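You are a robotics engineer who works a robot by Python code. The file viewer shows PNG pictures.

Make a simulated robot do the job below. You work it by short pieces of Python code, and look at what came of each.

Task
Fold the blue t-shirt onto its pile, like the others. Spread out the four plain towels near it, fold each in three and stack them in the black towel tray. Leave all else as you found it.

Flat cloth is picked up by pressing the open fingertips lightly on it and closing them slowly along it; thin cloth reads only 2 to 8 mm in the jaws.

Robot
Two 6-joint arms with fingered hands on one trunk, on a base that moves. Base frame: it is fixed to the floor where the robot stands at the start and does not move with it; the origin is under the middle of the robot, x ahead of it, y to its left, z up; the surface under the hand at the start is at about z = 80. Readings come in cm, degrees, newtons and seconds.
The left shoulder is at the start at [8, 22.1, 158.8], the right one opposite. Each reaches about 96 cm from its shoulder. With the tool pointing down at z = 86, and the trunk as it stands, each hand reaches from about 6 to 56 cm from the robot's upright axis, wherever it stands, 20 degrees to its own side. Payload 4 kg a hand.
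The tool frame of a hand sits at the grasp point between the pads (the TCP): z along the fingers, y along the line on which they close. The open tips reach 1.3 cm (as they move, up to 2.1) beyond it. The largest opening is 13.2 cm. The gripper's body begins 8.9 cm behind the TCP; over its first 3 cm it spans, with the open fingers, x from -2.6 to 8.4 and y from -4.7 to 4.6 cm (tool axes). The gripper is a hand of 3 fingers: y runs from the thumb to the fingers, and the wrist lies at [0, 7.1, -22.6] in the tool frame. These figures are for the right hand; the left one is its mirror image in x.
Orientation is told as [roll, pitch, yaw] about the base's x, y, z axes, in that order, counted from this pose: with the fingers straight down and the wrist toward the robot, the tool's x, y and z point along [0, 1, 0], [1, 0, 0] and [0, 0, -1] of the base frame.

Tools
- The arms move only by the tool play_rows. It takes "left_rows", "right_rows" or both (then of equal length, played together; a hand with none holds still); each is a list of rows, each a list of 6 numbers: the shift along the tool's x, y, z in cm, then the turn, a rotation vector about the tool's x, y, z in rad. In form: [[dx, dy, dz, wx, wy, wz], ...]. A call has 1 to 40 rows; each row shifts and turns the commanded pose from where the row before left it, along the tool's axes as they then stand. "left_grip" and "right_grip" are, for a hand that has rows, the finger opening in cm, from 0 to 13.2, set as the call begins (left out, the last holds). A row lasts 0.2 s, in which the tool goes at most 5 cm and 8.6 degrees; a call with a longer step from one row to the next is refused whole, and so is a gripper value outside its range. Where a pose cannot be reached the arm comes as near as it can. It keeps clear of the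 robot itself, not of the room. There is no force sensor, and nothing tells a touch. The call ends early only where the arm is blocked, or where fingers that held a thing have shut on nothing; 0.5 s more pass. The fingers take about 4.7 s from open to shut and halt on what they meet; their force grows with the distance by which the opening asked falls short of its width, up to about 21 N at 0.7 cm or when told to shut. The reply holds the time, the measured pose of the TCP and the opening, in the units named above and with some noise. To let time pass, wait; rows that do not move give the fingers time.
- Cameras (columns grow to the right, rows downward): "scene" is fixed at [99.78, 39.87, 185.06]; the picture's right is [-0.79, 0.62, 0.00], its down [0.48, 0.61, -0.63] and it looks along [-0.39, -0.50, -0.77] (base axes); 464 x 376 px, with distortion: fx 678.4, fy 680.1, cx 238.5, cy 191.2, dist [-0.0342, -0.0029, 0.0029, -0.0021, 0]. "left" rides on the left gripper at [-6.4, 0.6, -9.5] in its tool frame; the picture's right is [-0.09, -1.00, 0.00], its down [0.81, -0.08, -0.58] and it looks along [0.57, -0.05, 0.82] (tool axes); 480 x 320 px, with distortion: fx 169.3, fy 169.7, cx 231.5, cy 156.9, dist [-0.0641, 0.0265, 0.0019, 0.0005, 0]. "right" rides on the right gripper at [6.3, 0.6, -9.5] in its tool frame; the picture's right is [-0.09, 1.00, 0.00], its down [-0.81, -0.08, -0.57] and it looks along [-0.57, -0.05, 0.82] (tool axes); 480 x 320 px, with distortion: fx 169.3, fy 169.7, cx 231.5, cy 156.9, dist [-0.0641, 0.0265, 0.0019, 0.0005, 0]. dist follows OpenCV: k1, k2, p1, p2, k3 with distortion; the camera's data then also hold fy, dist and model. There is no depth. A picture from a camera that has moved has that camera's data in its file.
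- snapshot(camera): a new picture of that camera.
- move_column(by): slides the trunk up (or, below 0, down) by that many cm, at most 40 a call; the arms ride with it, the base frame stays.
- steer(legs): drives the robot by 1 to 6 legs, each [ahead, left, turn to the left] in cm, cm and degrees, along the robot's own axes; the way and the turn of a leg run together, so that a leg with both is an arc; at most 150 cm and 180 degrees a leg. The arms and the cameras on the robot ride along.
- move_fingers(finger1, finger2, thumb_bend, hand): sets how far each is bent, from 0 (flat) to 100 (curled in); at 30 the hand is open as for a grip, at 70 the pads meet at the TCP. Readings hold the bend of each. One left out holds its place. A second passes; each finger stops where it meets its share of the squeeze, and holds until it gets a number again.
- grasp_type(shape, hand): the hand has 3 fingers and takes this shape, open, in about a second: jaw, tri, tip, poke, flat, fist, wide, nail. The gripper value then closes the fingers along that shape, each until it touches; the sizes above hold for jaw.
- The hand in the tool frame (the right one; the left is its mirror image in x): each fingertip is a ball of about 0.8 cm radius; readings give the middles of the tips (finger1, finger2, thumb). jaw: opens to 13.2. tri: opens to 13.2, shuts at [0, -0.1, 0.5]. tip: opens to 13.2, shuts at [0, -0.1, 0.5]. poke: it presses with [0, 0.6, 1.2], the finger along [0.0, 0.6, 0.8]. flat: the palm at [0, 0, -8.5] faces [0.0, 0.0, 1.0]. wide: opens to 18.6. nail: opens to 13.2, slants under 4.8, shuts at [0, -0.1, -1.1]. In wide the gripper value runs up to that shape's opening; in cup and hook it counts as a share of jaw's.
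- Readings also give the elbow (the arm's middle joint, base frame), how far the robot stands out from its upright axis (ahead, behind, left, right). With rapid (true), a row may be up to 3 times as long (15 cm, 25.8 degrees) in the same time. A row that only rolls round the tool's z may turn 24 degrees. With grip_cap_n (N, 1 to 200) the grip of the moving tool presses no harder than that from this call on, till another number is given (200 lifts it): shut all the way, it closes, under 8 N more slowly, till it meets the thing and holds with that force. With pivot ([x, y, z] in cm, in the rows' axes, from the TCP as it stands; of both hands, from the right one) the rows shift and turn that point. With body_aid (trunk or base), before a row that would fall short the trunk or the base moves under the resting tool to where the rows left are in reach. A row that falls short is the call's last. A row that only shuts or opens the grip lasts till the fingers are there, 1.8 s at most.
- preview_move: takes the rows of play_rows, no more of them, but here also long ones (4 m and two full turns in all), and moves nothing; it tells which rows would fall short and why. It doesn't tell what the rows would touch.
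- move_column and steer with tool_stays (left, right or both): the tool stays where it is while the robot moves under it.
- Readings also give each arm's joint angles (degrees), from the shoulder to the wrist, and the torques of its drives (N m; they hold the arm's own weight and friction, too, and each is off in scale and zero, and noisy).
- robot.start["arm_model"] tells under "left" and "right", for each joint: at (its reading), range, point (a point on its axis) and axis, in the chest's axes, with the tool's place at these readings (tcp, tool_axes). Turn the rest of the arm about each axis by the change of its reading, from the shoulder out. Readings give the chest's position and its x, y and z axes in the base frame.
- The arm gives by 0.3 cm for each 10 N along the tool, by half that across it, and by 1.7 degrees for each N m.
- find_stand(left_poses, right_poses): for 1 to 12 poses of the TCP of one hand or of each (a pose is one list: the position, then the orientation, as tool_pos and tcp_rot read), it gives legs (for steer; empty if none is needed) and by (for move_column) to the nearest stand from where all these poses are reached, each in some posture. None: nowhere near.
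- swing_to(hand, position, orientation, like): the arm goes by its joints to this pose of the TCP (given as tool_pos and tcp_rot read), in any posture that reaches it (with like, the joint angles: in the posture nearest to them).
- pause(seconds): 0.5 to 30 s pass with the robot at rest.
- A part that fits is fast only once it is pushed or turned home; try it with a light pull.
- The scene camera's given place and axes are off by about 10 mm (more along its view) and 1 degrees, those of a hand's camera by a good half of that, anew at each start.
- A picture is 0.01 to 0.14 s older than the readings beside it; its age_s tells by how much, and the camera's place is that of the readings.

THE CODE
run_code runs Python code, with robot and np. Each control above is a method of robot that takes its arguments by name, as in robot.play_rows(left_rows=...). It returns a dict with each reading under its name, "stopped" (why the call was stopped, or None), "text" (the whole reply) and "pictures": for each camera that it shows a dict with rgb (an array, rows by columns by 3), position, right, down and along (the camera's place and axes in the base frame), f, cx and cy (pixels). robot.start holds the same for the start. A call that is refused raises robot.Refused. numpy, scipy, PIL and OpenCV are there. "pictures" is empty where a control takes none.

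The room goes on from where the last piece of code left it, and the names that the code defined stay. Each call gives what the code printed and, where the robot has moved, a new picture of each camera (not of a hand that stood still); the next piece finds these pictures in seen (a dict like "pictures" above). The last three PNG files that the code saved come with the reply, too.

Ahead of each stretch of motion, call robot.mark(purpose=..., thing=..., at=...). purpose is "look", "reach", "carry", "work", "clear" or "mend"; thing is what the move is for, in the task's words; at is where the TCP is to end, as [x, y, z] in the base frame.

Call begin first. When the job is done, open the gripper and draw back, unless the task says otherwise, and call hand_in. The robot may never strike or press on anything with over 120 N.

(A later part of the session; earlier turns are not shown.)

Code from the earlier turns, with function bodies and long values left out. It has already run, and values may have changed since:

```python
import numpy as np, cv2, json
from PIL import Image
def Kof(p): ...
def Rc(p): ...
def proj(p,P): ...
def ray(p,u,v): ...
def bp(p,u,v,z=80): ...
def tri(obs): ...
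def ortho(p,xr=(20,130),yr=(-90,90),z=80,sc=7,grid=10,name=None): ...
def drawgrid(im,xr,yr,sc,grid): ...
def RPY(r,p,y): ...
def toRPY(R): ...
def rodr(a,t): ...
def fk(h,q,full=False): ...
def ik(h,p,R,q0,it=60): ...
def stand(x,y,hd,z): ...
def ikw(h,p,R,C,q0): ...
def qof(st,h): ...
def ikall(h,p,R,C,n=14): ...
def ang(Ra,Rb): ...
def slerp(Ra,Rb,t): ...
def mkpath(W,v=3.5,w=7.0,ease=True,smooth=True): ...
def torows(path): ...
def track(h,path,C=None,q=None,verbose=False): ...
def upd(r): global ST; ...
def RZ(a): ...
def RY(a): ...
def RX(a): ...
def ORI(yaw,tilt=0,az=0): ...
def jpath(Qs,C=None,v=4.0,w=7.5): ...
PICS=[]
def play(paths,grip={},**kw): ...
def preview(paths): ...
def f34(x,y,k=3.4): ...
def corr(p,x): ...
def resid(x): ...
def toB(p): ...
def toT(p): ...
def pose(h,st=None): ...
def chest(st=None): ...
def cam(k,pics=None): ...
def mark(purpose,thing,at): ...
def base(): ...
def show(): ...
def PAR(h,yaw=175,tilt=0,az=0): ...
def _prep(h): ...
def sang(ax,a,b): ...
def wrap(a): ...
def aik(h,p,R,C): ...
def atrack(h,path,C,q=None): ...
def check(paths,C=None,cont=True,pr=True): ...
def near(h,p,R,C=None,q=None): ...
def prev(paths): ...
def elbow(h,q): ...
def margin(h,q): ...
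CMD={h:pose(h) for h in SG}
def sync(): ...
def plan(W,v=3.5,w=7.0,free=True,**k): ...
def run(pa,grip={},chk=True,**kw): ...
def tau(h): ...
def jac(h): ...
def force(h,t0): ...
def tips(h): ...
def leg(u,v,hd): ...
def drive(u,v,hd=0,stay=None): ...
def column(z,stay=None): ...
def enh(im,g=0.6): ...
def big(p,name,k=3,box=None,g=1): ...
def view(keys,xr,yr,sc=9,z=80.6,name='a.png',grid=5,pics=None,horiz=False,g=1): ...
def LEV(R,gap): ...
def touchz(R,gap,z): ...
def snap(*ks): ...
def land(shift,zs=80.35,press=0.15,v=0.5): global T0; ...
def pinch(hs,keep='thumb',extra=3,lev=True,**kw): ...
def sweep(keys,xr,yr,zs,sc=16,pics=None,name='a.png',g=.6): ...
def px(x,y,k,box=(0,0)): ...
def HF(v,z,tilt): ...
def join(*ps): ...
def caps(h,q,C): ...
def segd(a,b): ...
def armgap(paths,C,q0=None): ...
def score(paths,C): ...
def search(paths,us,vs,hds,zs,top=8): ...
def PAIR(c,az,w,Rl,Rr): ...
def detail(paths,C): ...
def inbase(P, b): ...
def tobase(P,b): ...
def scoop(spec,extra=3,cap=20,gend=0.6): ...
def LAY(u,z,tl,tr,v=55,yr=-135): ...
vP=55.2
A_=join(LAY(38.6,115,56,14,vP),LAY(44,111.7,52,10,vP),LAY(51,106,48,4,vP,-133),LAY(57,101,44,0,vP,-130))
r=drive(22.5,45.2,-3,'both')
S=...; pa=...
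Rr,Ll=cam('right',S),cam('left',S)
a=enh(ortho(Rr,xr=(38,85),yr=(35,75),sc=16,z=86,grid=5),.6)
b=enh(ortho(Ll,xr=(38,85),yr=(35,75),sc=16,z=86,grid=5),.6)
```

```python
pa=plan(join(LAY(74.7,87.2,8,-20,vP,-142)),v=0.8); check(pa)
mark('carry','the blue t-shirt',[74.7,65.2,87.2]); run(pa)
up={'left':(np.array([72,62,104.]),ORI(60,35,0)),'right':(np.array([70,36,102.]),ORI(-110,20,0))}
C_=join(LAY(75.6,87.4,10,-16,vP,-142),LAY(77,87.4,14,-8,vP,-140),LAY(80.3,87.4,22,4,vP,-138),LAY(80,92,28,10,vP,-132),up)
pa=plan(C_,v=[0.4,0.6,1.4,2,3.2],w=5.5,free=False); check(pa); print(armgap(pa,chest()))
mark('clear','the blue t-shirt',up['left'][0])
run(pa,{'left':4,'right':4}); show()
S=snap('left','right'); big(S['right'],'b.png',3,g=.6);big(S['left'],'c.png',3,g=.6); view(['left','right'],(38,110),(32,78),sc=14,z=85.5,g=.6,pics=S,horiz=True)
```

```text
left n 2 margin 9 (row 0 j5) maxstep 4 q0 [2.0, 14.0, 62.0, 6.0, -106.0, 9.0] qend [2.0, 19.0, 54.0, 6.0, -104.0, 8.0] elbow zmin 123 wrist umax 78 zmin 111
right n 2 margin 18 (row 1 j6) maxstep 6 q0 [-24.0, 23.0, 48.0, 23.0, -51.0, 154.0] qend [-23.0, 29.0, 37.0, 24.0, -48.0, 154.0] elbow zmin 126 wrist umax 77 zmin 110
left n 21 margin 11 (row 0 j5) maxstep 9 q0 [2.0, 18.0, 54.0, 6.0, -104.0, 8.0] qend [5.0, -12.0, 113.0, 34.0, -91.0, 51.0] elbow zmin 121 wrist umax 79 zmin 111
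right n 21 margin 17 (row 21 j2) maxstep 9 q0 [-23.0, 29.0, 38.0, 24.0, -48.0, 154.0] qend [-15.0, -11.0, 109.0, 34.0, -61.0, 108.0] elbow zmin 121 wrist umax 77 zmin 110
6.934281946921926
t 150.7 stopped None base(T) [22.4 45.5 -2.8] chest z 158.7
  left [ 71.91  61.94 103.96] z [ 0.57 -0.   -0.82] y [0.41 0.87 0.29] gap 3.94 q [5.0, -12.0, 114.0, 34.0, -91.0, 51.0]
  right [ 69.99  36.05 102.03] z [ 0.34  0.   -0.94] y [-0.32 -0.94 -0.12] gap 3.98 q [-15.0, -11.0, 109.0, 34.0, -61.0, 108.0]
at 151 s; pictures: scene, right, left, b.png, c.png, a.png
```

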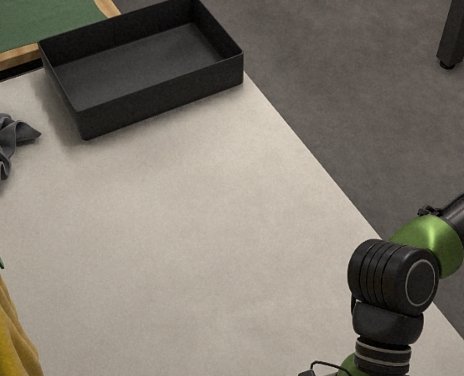

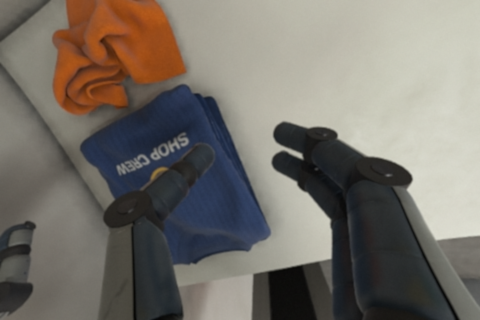

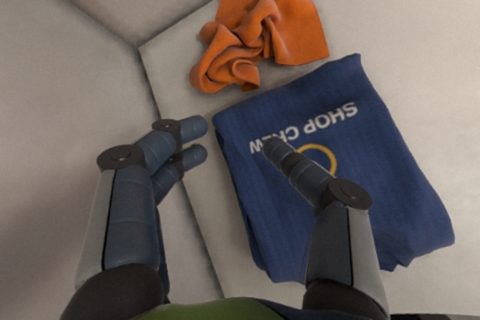

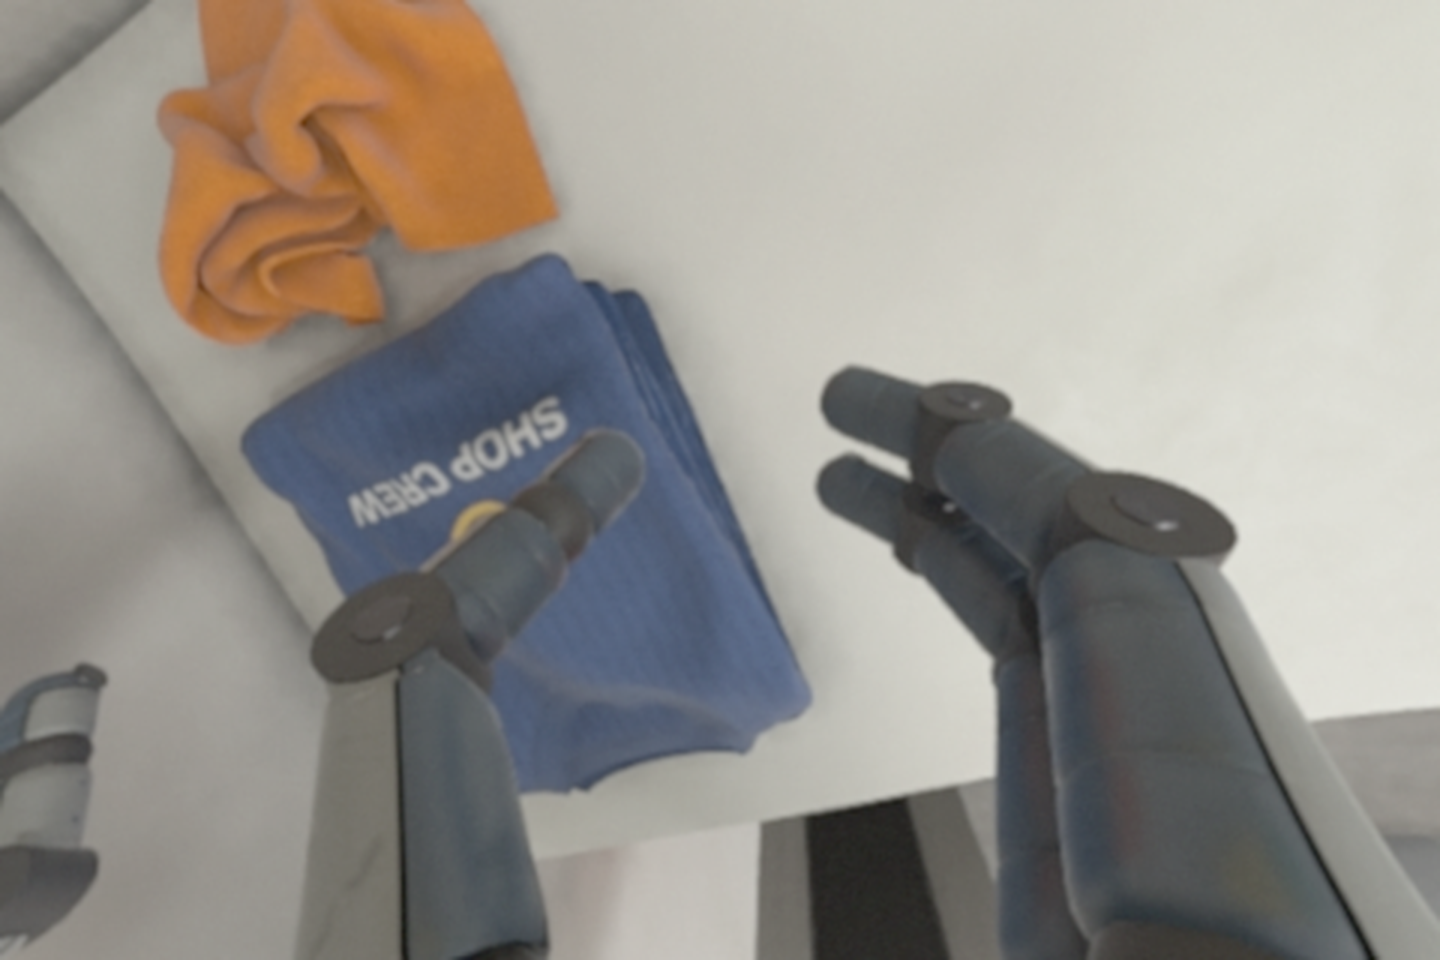

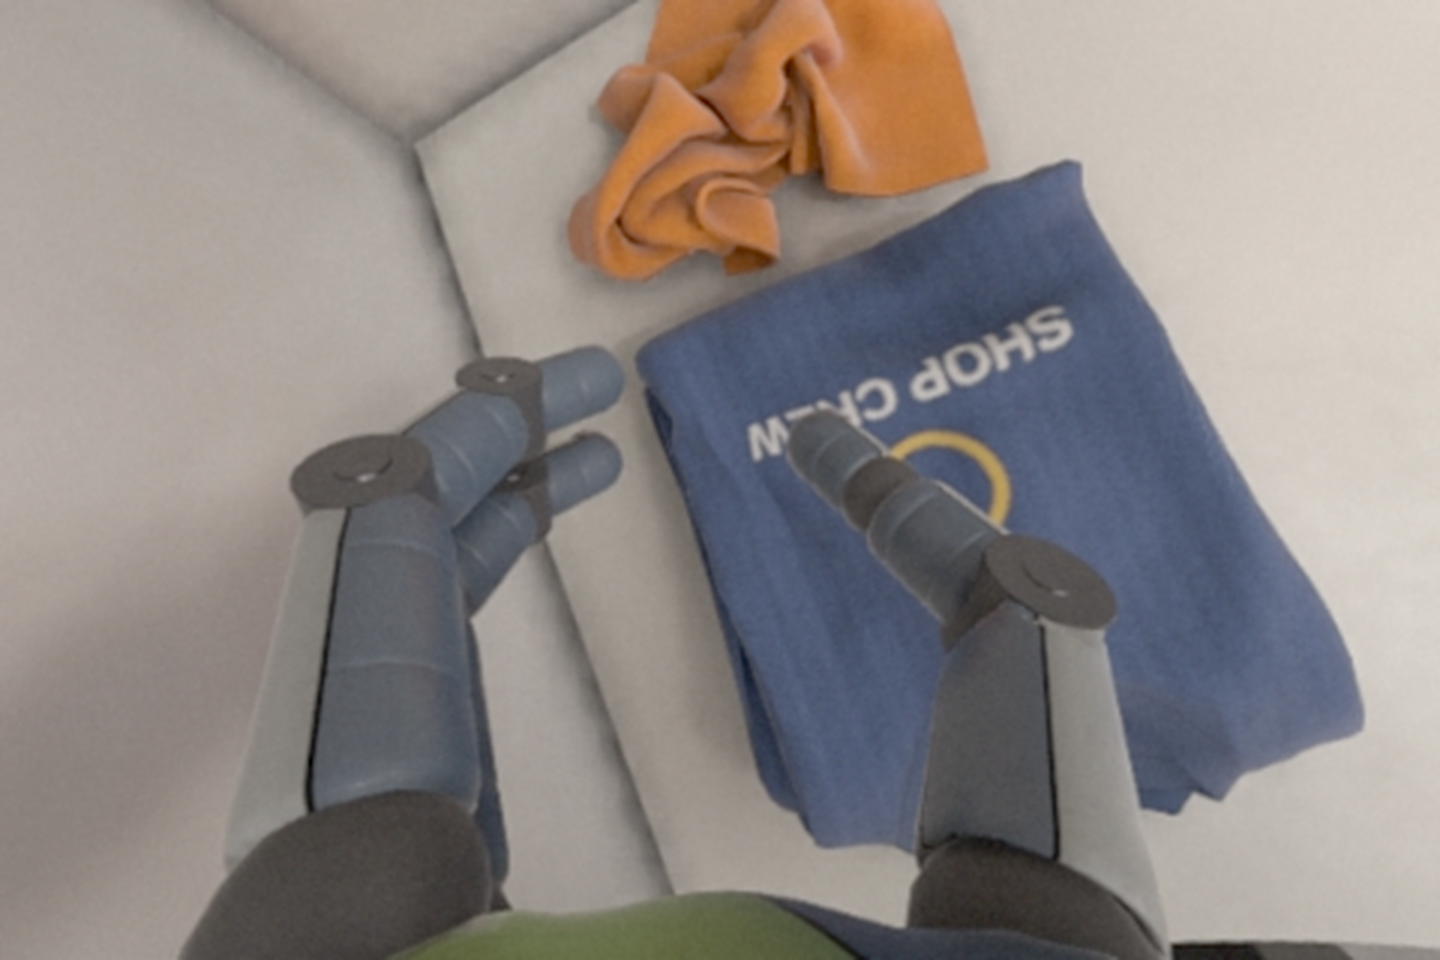

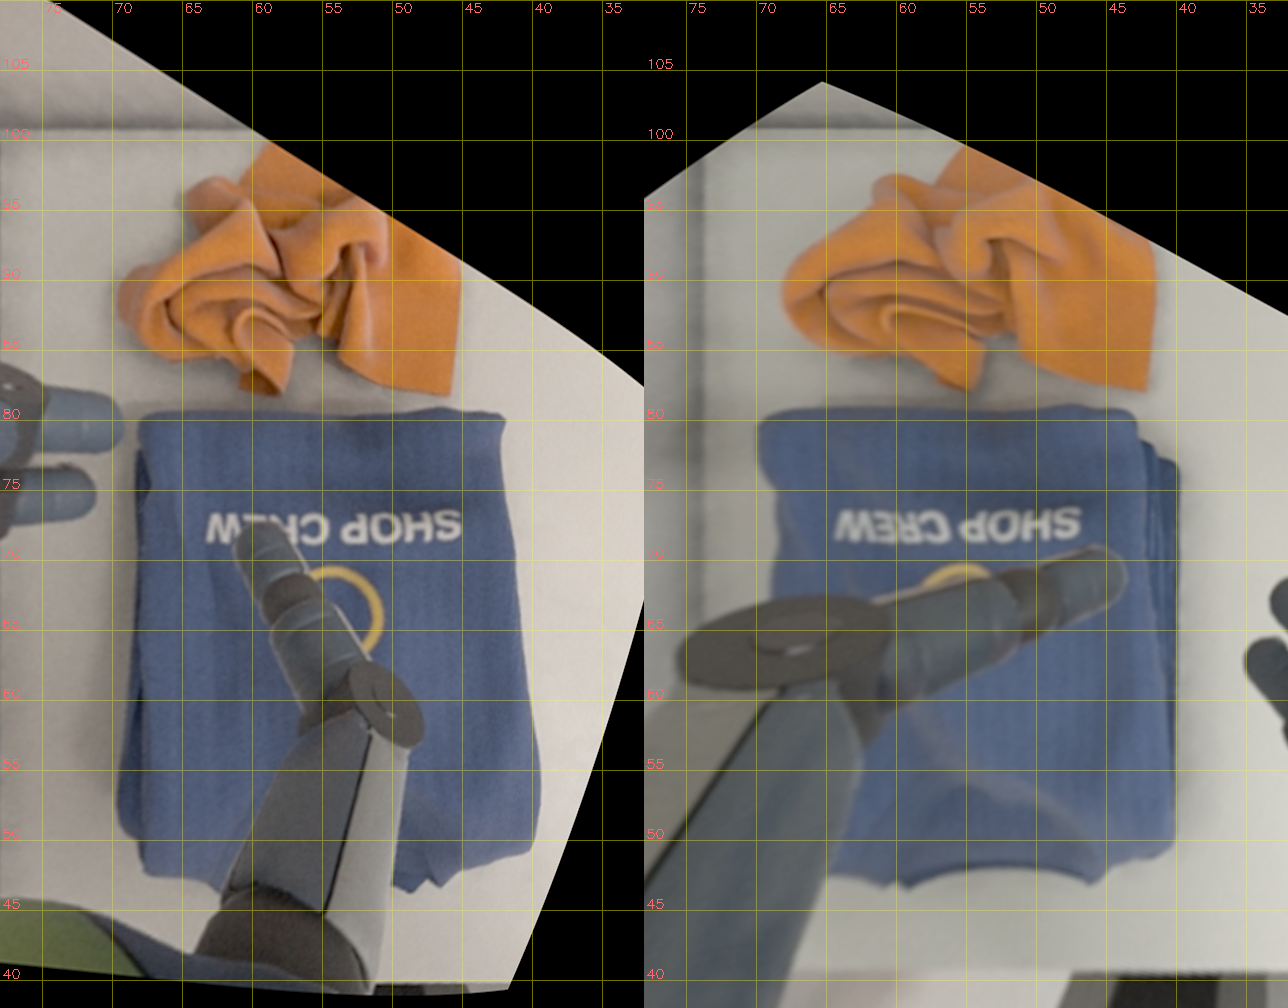

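```python
tL=(np.array([86,60,103.]),ORI(110,28,0)); tR=(np.array([84,38,100.]),ORI(-110,20,15))
for z in [158.7,148,138]: print(z,score({'left':[tL],'right':[tR]},stand(24,32,0,z)))
mark('reach','the orange towel',tR[0])
drive(24,32,0)
pa=plan({'left':[tL],'right':[tR]}); check(pa); run(pa,{'left':3.0,'right':3.4})
column(138,'both'); show()
S=snap('left','right'); big(S['right'],'b.png',3,g=.7);big(S['left'],'c.png',3,g=.7); view(['left','right'],(76,112),(35,75),sc=18,z=80.6,g=.7,pics=S,horiz=True)
```

```text
158.7 (42.2, 9.0)
148 (30.7, 9.0)
138 (20.0, 8.9)
left n 9 margin 15 (row 0 j2) maxstep 4 q0 [5.0, -11.0, 113.0, 34.0, -91.0, 51.0] qend [17.0, 8.0, 88.0, 50.0, -73.0, 78.0] elbow zmin 121 wrist umax 73 zmin 122
right n 9 margin 17 (row 0 j2) maxstep 5 q0 [-15.0, -10.0, 109.0, 35.0, -61.0, 108.0] qend [-24.0, 13.0, 77.0, 35.0, -47.0, 115.0] elbow zmin 121 wrist umax 74 zmin 120
t 158.9 stopped None base(T) [23.9 31.8  0.5] chest z 138.16
  left [ 86.06  59.94 103.05] z [ 0.47  0.   -0.88] y [-0.3   0.94 -0.16] gap 3.05 q [17.0, 16.0, 113.0, 48.0, -95.0, 103.0]
  right [ 84.02  37.96 100.04] z [ 0.33  0.09 -0.94] y [-0.31 -0.93 -0.19] gap 3.38 q [-25.0, 19.0, 105.0, 25.0, -76.0, 134.0]
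at 159 s; pictures: scene, right, left, b.png, c.png, a.png
```

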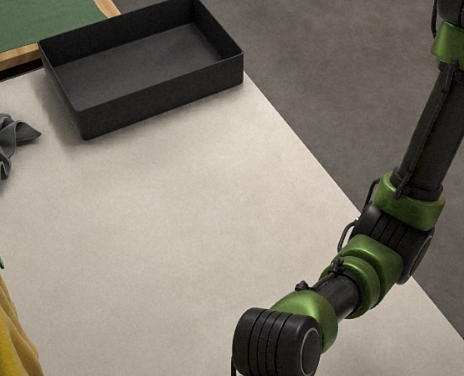

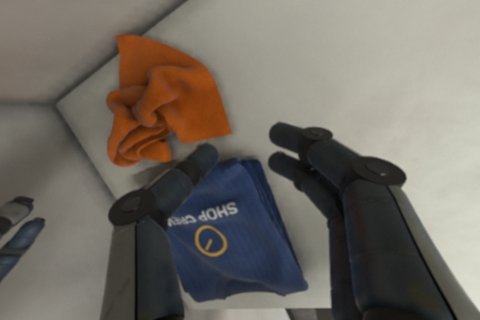

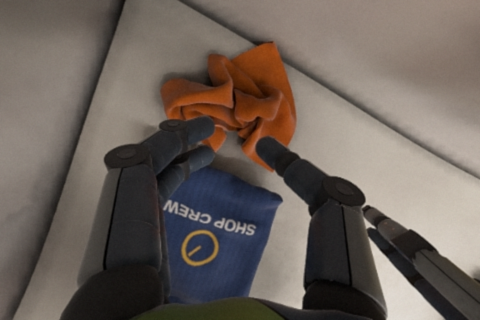

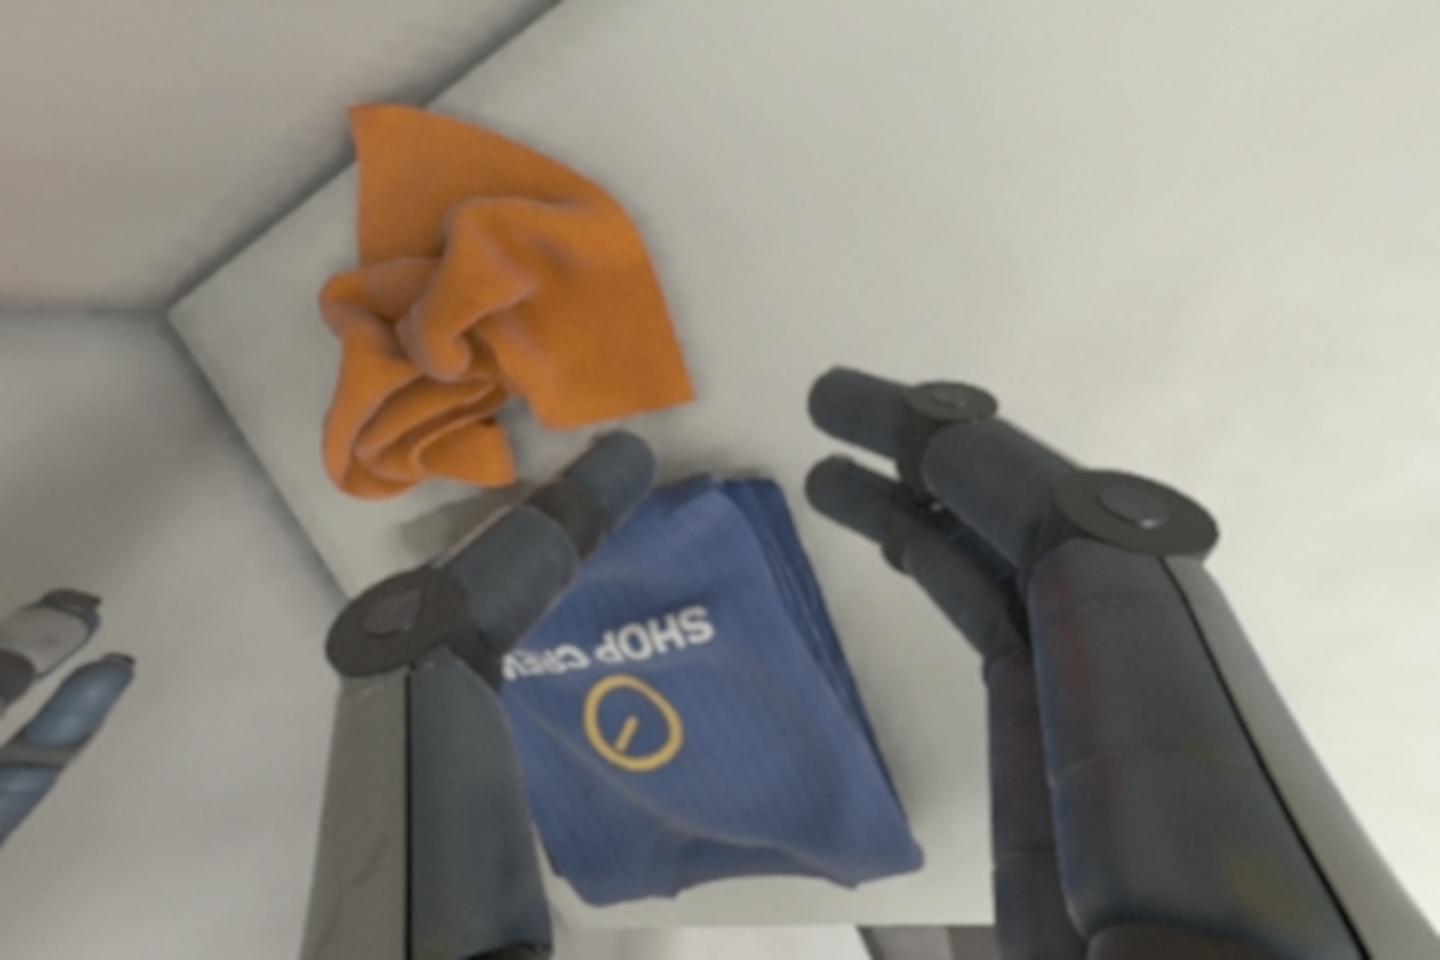

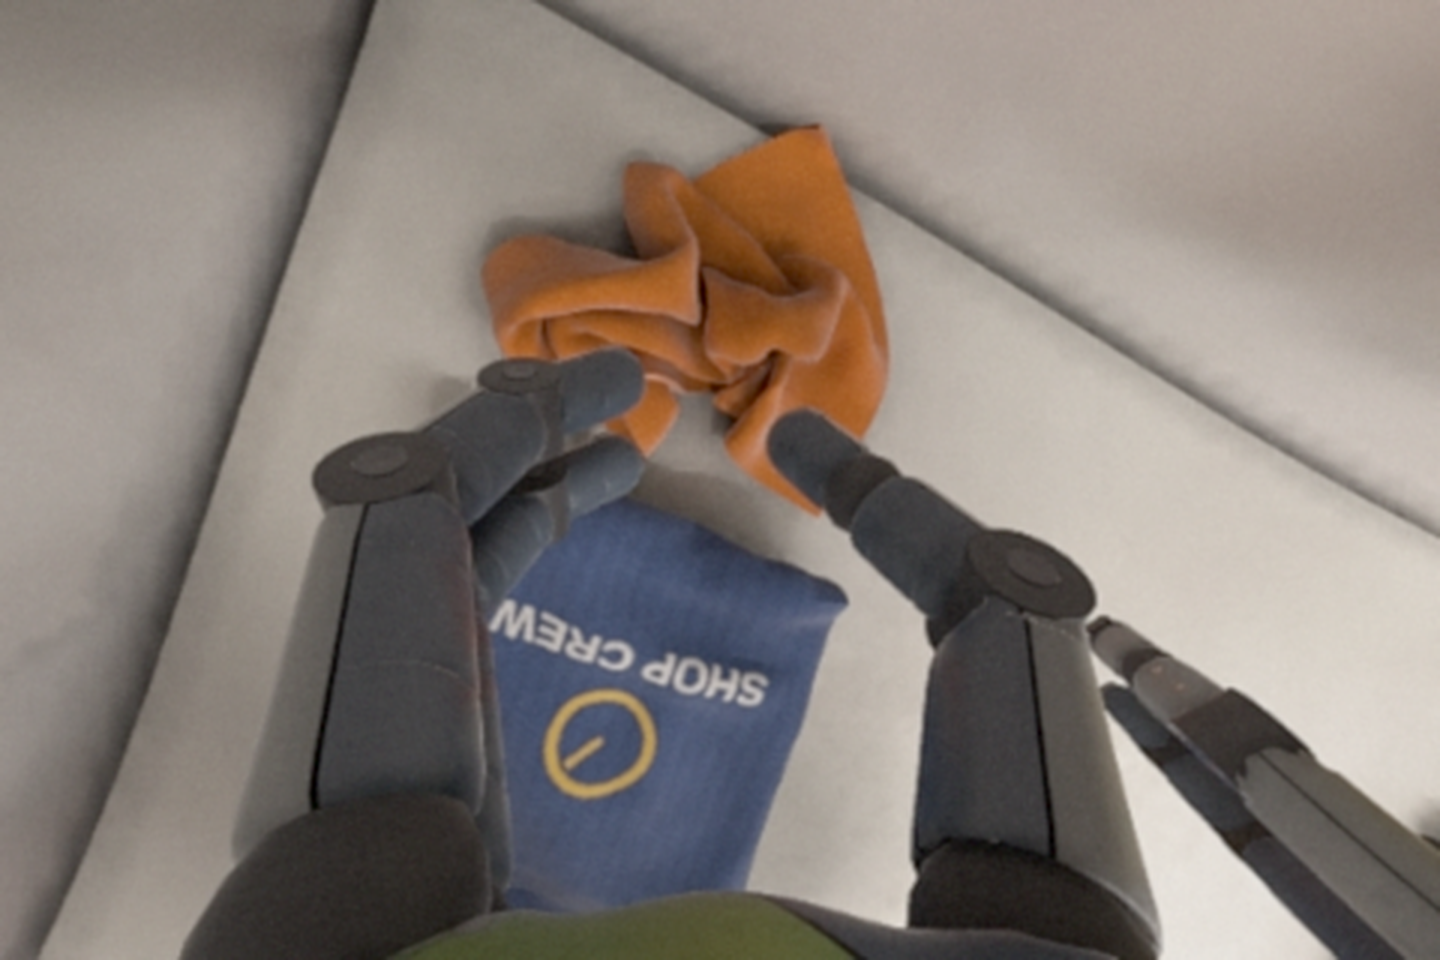

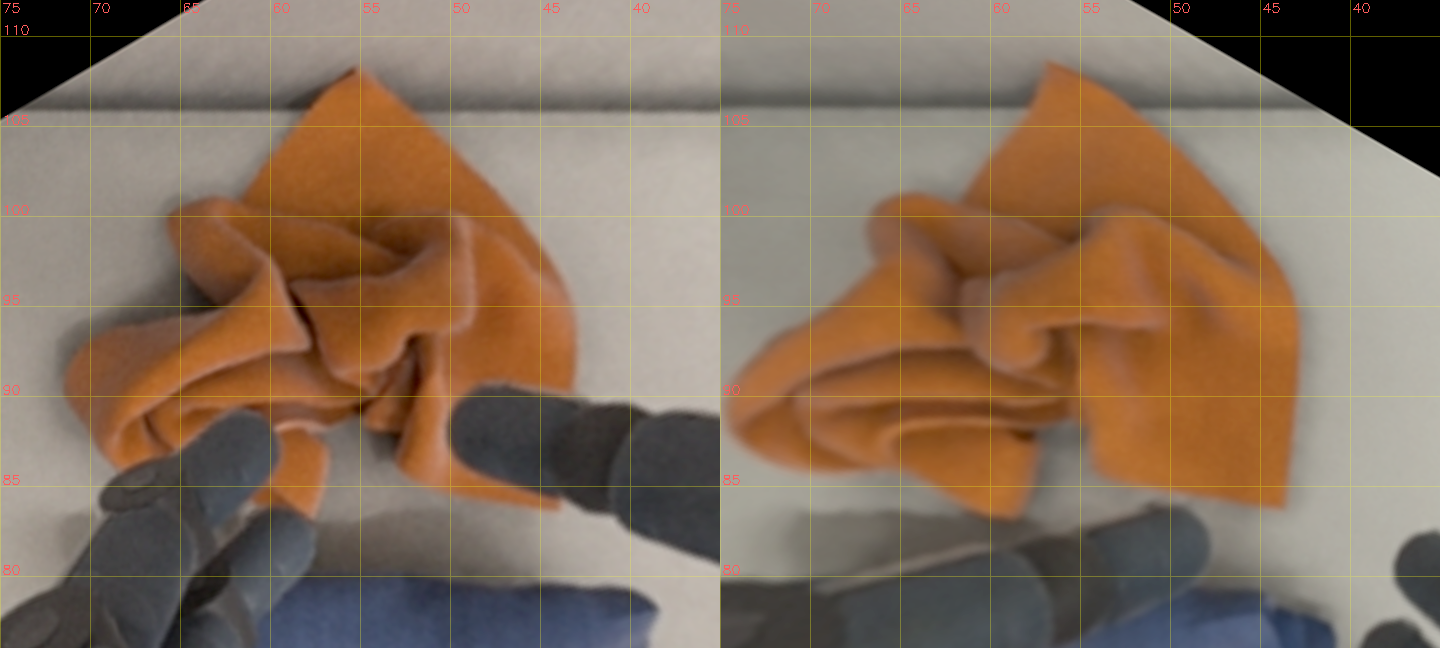

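```python
Rr,Ll=cam('right',S),cam('left',S)
def T2(n,a,b,k=3):
    X,res=tri([(Ll,*px(*a,k)),(Rr,*px(*b,k))]); print(n,X.round(1),[r.tolist() for r in res]); return X
T2('logo',(600,742),(632,722));T2('needle',(566,768),(618,750));T2('S',(768,690),(712,625));T2('A',(820,515),(695,400));T2('B',(820,126),(347,107))
sweep(['left','right'],(40,84),(36,74),[85,87,89],sc=11,pics=S,g=.6)
```

```text
logo [66.3 54.6 86.7] [[-0.0, 0.0], [-0.0, -0.0]]
needle [64.8 56.2 87.4] [[0.1, -0.5], [0.1, 0.5]]
S [72.7 45.9 87.4] [[-0.1, 1.0], [-0.4, -1.0]]
A [83.8 43.7 80.5] [[-0.1, 0.2], [-0.1, -0.3]]
B [107.3  55.5  82.1] [[0.4, -0.6], [0.6, 0.7]]
at 159 s; pictures: a.png
```

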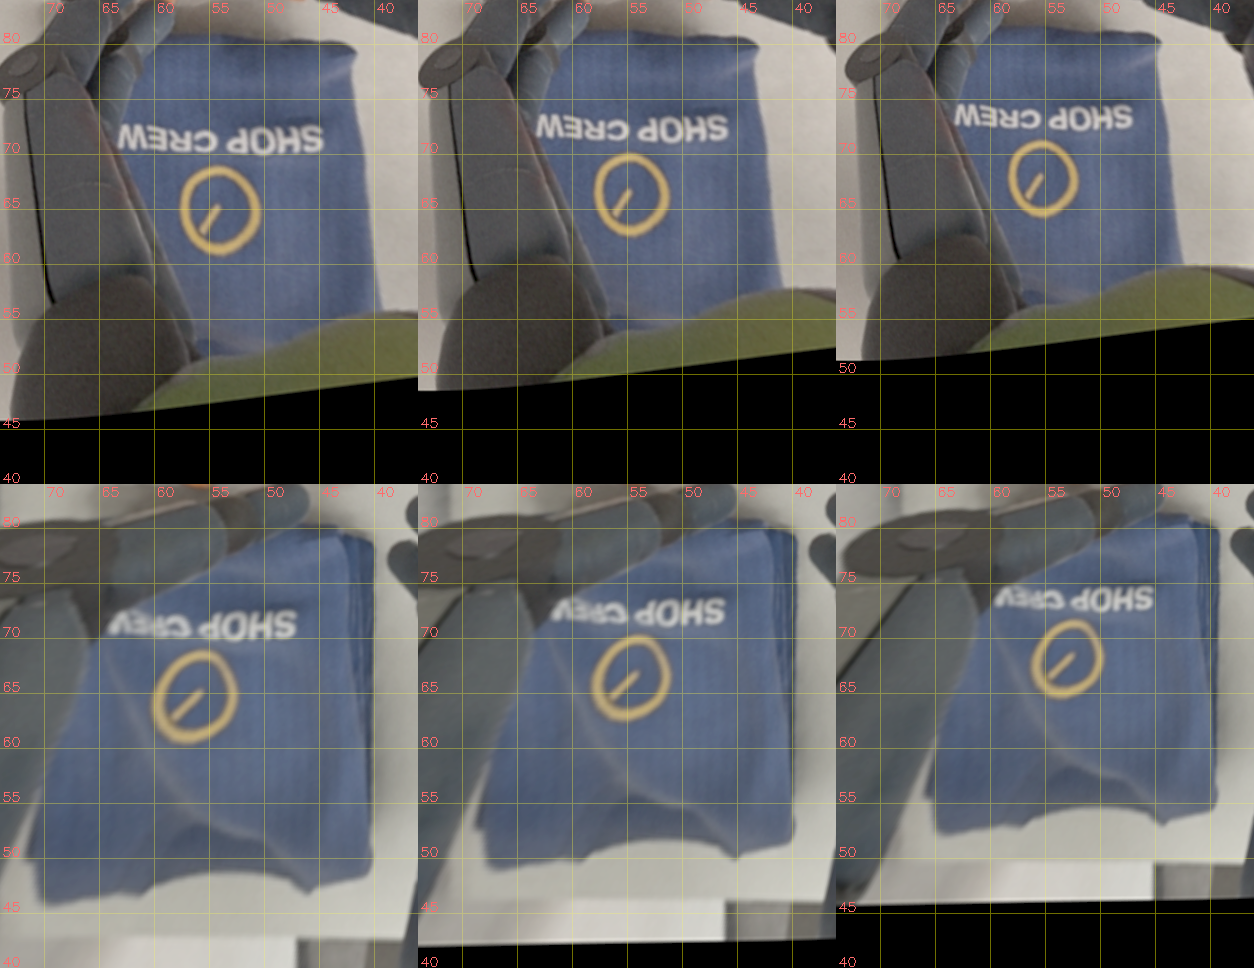

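```python
print(len(PICS),[list(p.keys()) if p else None for p in PICS[-3:]])
Sold={'right':Rr}
```

```text
37 [None, None, None]
at 159 s; pictures: none, as the robot has not moved
```

```python
g=(np.array([86.3,46.2,83.8]),ORI(-98))
pa=plan({'right':[(g[0]+[-0.5,-2,5],ORI(-100,5,15)),g]},v=[3.5,2]); check(pa)
mark('reach','the orange towel',g[0]); run(pa)
land({'right':(0,0)},zs=80.5,press=0.15); print(tips('right'))
```

```text
right n 9 margin 30 (row 9 j3) maxstep 9 q0 [-25.0, 19.0, 105.0, 25.0, -76.0, 134.0] qend [-29.0, 39.0, 48.0, 35.0, -65.0, 118.0] elbow zmin 104 wrist umax 85 zmin 106
right cmd [86.32 46.25 81.7 ] meas [86.39 46.23 81.81] F [-0.6 -2.6  2.2] tips z [81.26 81.32 81.38]
[[87.24 43.54 81.26]
 [84.89 43.93 81.32]
 [86.75 48.8  81.38]]
at 163 s; pictures: scene, right
```

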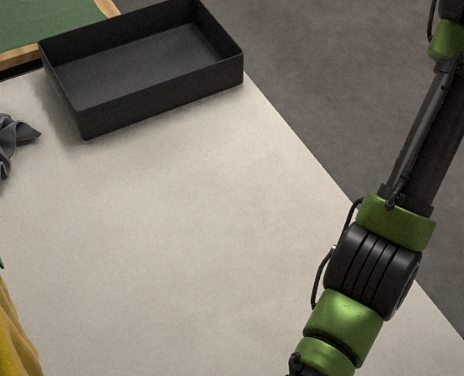

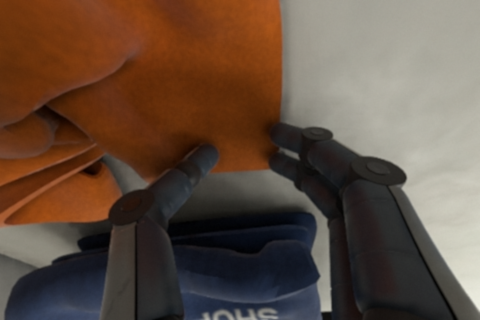

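```python
mark('work','the orange towel',CMD['right'][0])
run(plan({'right':[(CMD['right'][0]+[0,0.2,-0.12],CMD['right'][1])]},v=0.3,free=False),chk=False)
pinch(['right'],'none')
S=snap('right'); big(S['right'],'b.png',3,g=.7)
```

```text
right gap 0.0 bend [71.0, 71.0, 69.0] pos [86.38 46.46 81.78] F [-0.2 -0.6  4.2]
at 168 s; pictures: scene, right, b.png
```

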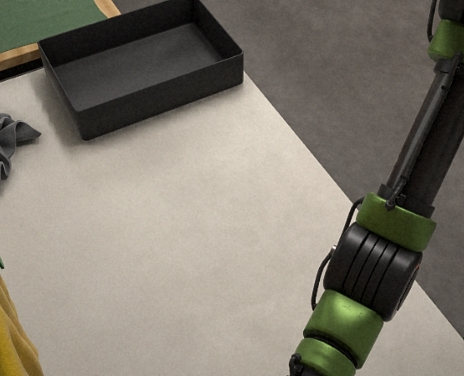

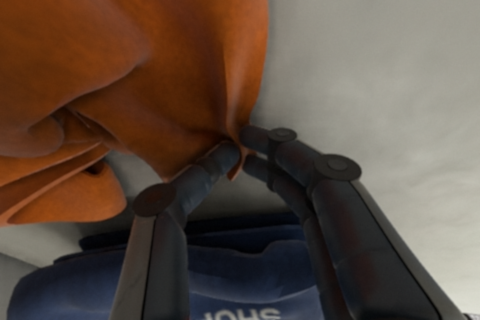

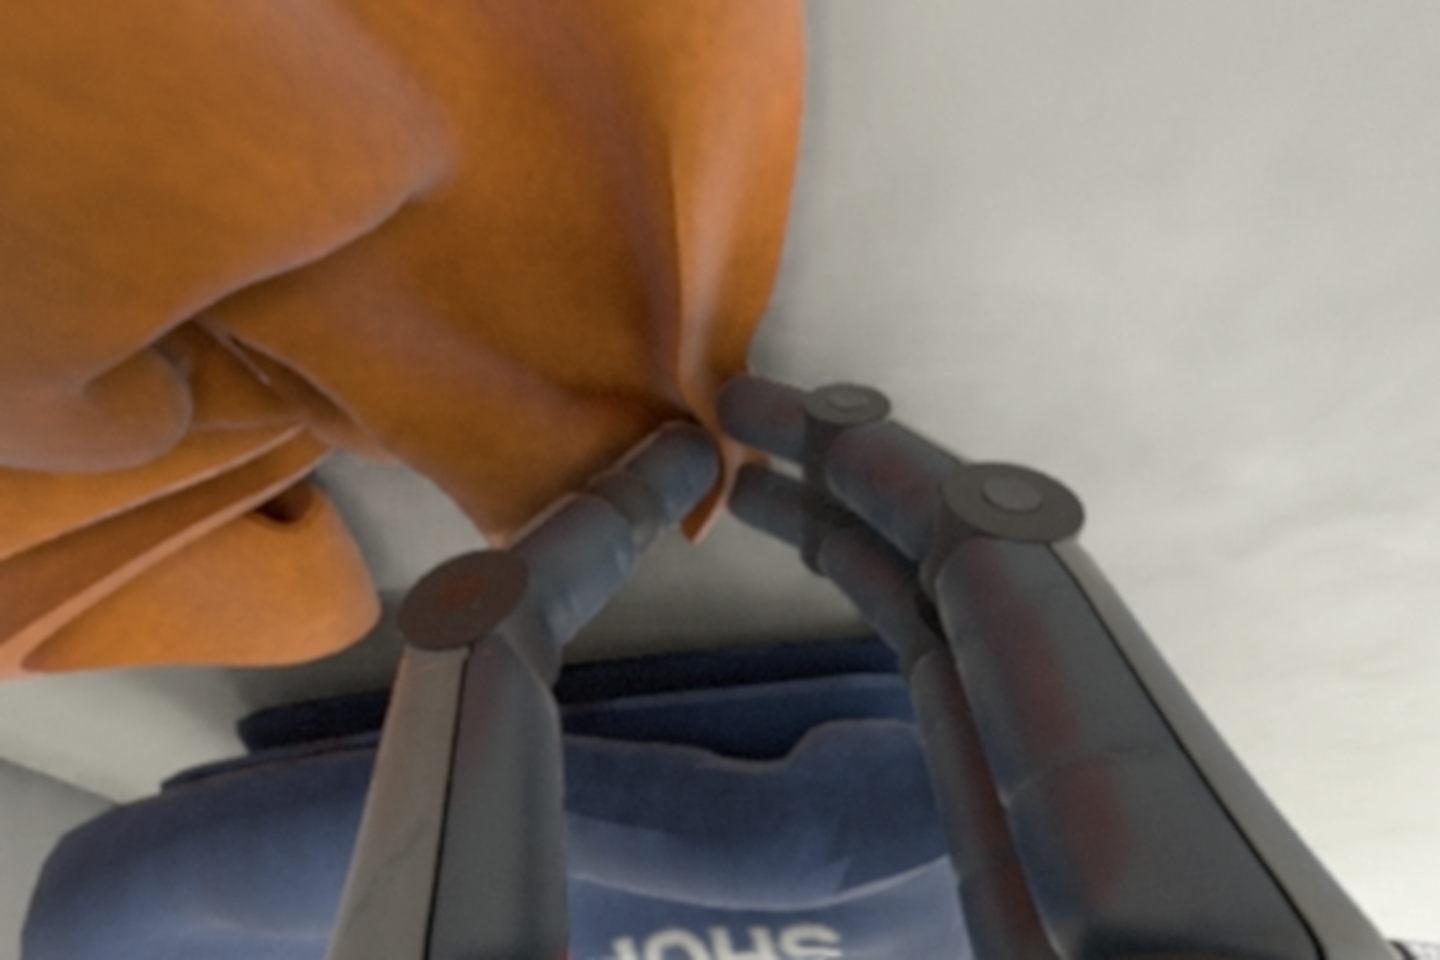

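```python
pa=plan({'right':[((86.5,43,84),ORI(-96,5,0)),((85,30,85),ORI(-85,15,20)),((80,14,85),ORI(-65,25,30))]},v=[1.5,2.5,2.5],free=False); check(pa)
mark('work','the orange towel',[80,14,85]); run(pa); show()
S=snap('left','right'); big(S['left'],'c.png',3,g=.7); view(['left','right'],(70,112),(5,75),sc=14,z=80.6,g=.7,pics=S)
```

```text
right n 17 margin 10 (row 17 j5) maxstep 6 q0 [-29.0, 41.0, 42.0, 36.0, -61.0, 115.0] qend [10.0, 8.0, 94.0, 49.0, -105.0, 59.0] elbow zmin 102 wrist umax 85 zmin 104
t 171.8 stopped None base(T) [23.9 31.8  0.5] chest z 138.16
  left [ 86.02  59.9  103.02] z [ 0.47  0.   -0.88] y [-0.3   0.94 -0.16] gap 3.05 q [17.0, 16.0, 113.0, 48.0, -95.0, 103.0]
  right [79.93 13.95 84.97] z [ 0.37  0.22 -0.9 ] y [ 0.43 -0.9  -0.05] gap 0.0 q [10.0, 7.0, 95.0, 50.0, -105.0, 59.0]
at 172 s; pictures: scene, right, c.png, a.png
```

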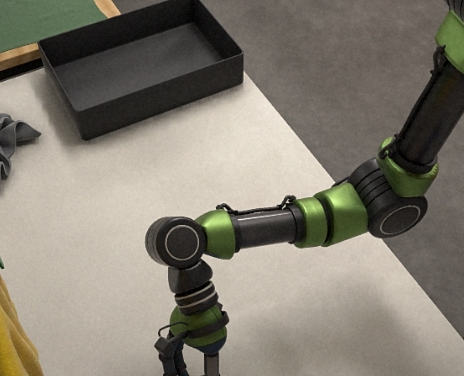

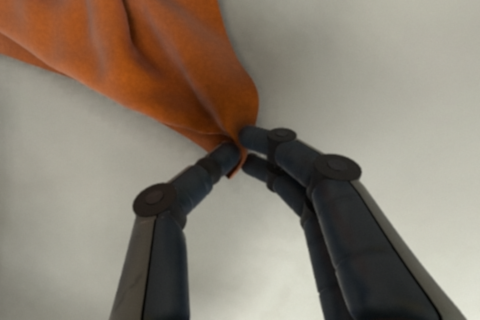

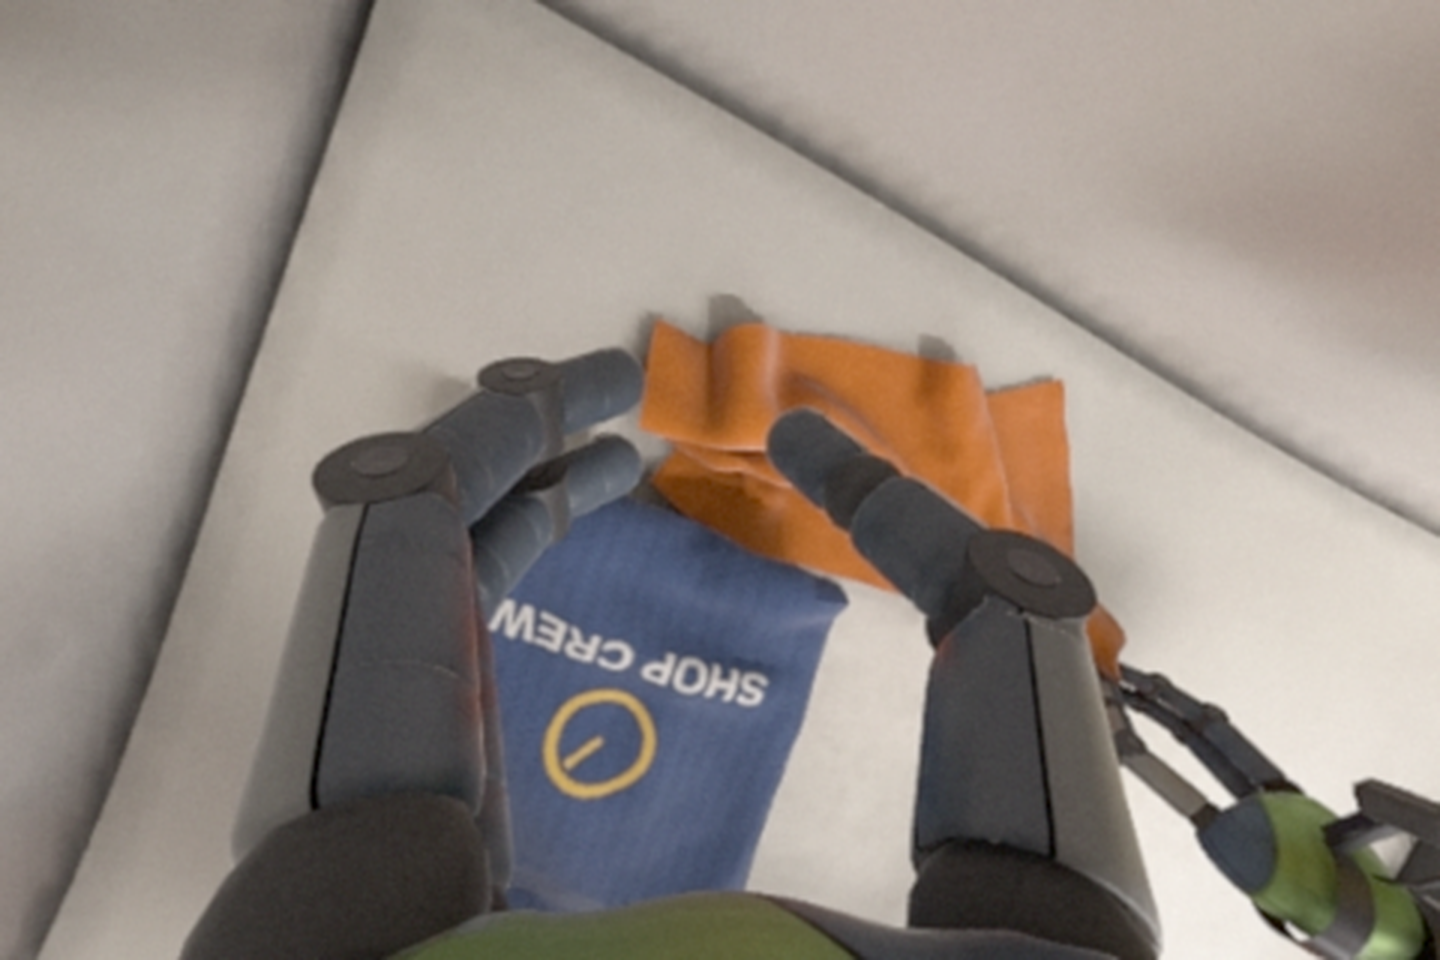

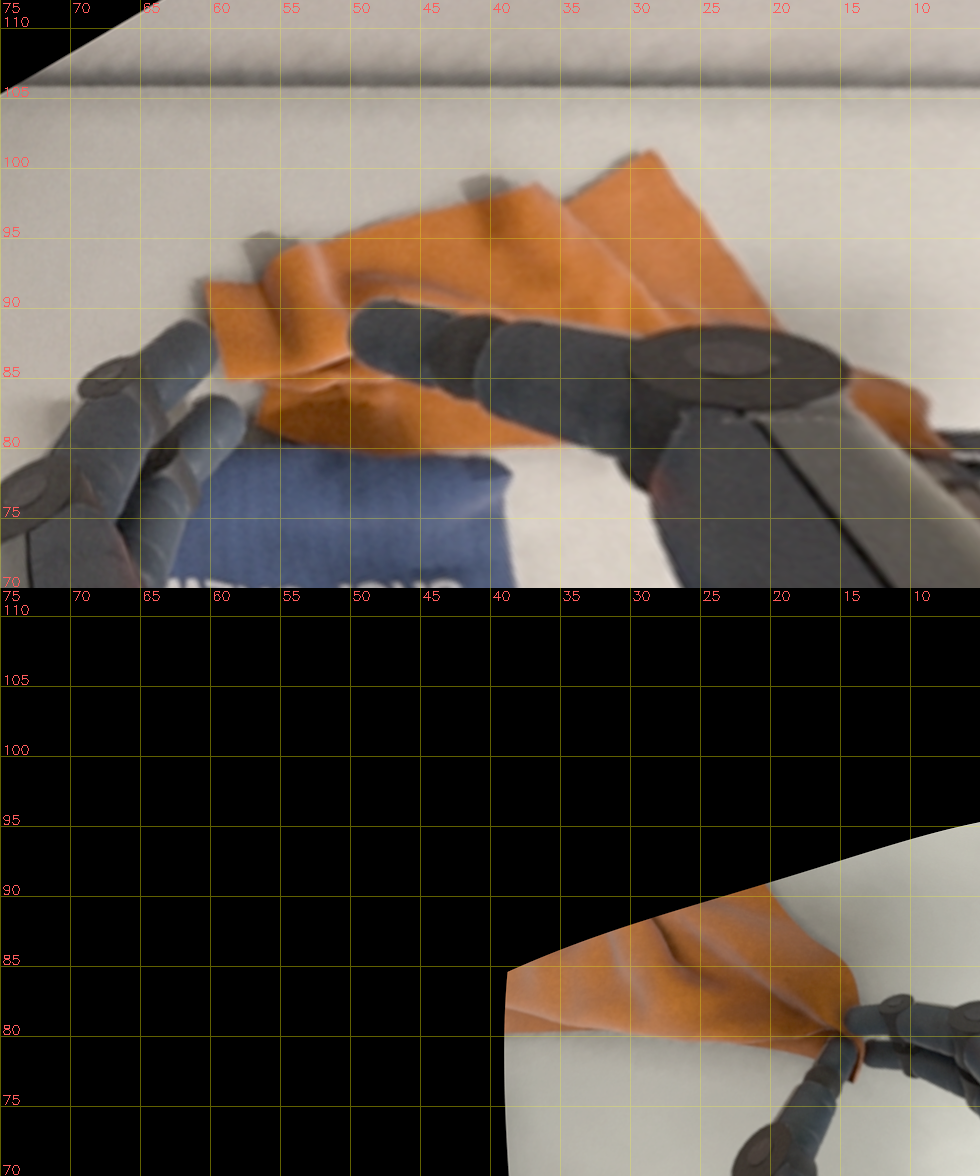

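```python
T2('fold corner',(848,600),(712,475));T2('fold dent',(765,560),(660,492));T2('W',(497,625),(500,672))
big(S['left'],'c.png',7,(150,150,300,300),g=.5)
```

```text
fold corner [80.1 42.8 86.4] [[0.4, -1.5], [0.7, 1.8]]
fold dent [79.6 47.5 82.7] [[-0.1, 0.4], [-0.2, -0.5]]
W [71.8 62.9 86.4] [[0.2, -0.8], [0.1, 0.7]]
at 172 s; pictures: c.png
```

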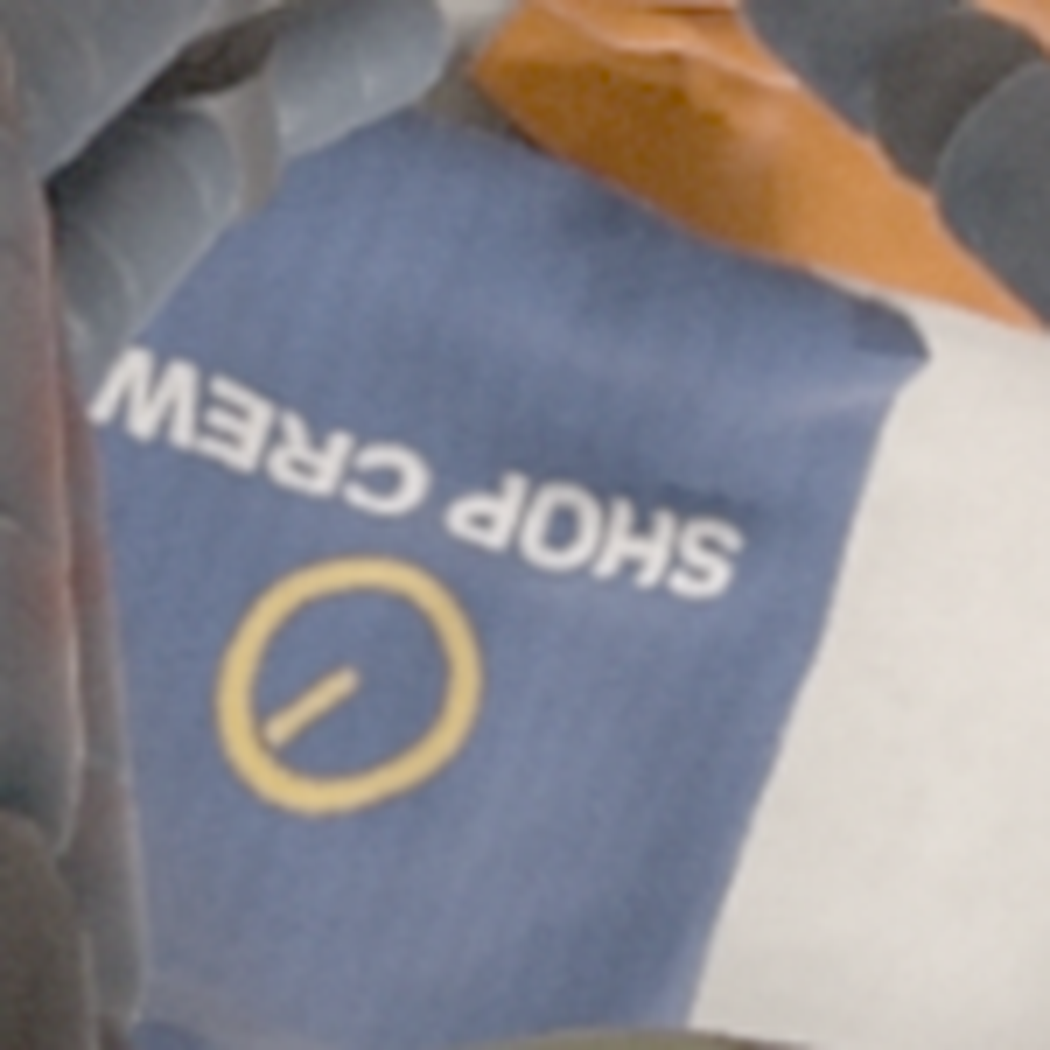

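```python
g=(np.array([97.2,29.3,84.2]),ORI(128))
mark('reach','the orange towel',g[0])
drive(24,14,0,'right'); show()
pa=plan({'left':[(g[0]+[-4,2,6],ORI(124,8,0)),g]},v=[3.5,2]); check(pa); run(pa,{'left':3.4}); show()
S=snap('left'); view(['left'],(85,108),(15,42),sc=25,z=80.5,g=.7,pics=S); print(tips('left'))
```

```text
t 176.2 stopped None base(T) [24.4 14.1 -0.2] chest z 138.16
  left [ 86.27  41.68 102.99] z [ 0.47 -0.   -0.88] y [-0.29  0.94 -0.16] gap 3.05 q [17.0, 16.0, 113.0, 48.0, -95.0, 103.0]
  right [79.91 13.96 84.89] z [ 0.37  0.21 -0.91] y [ 0.42 -0.91 -0.03] gap 0.0 q [-15.0, 9.0, 94.0, 46.0, -87.0, 74.0]
left n 11 margin 20 (row 0 j5) maxstep 8 q0 [17.0, 16.0, 113.0, 48.0, -95.0, 103.0] qend [-1.0, 39.0, 49.0, 33.0, -65.0, 121.0] elbow zmin 103 wrist umax 93 zmin 107
t 178.9 stopped None base(T) [24.4 14.1 -0.2] chest z 138.16
  left [97.22 29.23 84.23] z [ 0.  0. -1.] y [-0.62  0.79 -0.  ] gap 3.41 q [-1.0, 38.0, 52.0, 33.0, -65.0, 122.0]
  right [79.89 13.89 84.93] z [ 0.37  0.21 -0.91] y [ 0.42 -0.91 -0.04] gap 0.0 q [-15.0, 9.0, 94.0, 46.0, -87.0, 74.0]
[[96.57 31.93 83.81]
 [94.73 30.48 83.76]
 [98.84 27.2  83.8 ]]
at 179 s; pictures: scene, left, a.png
```

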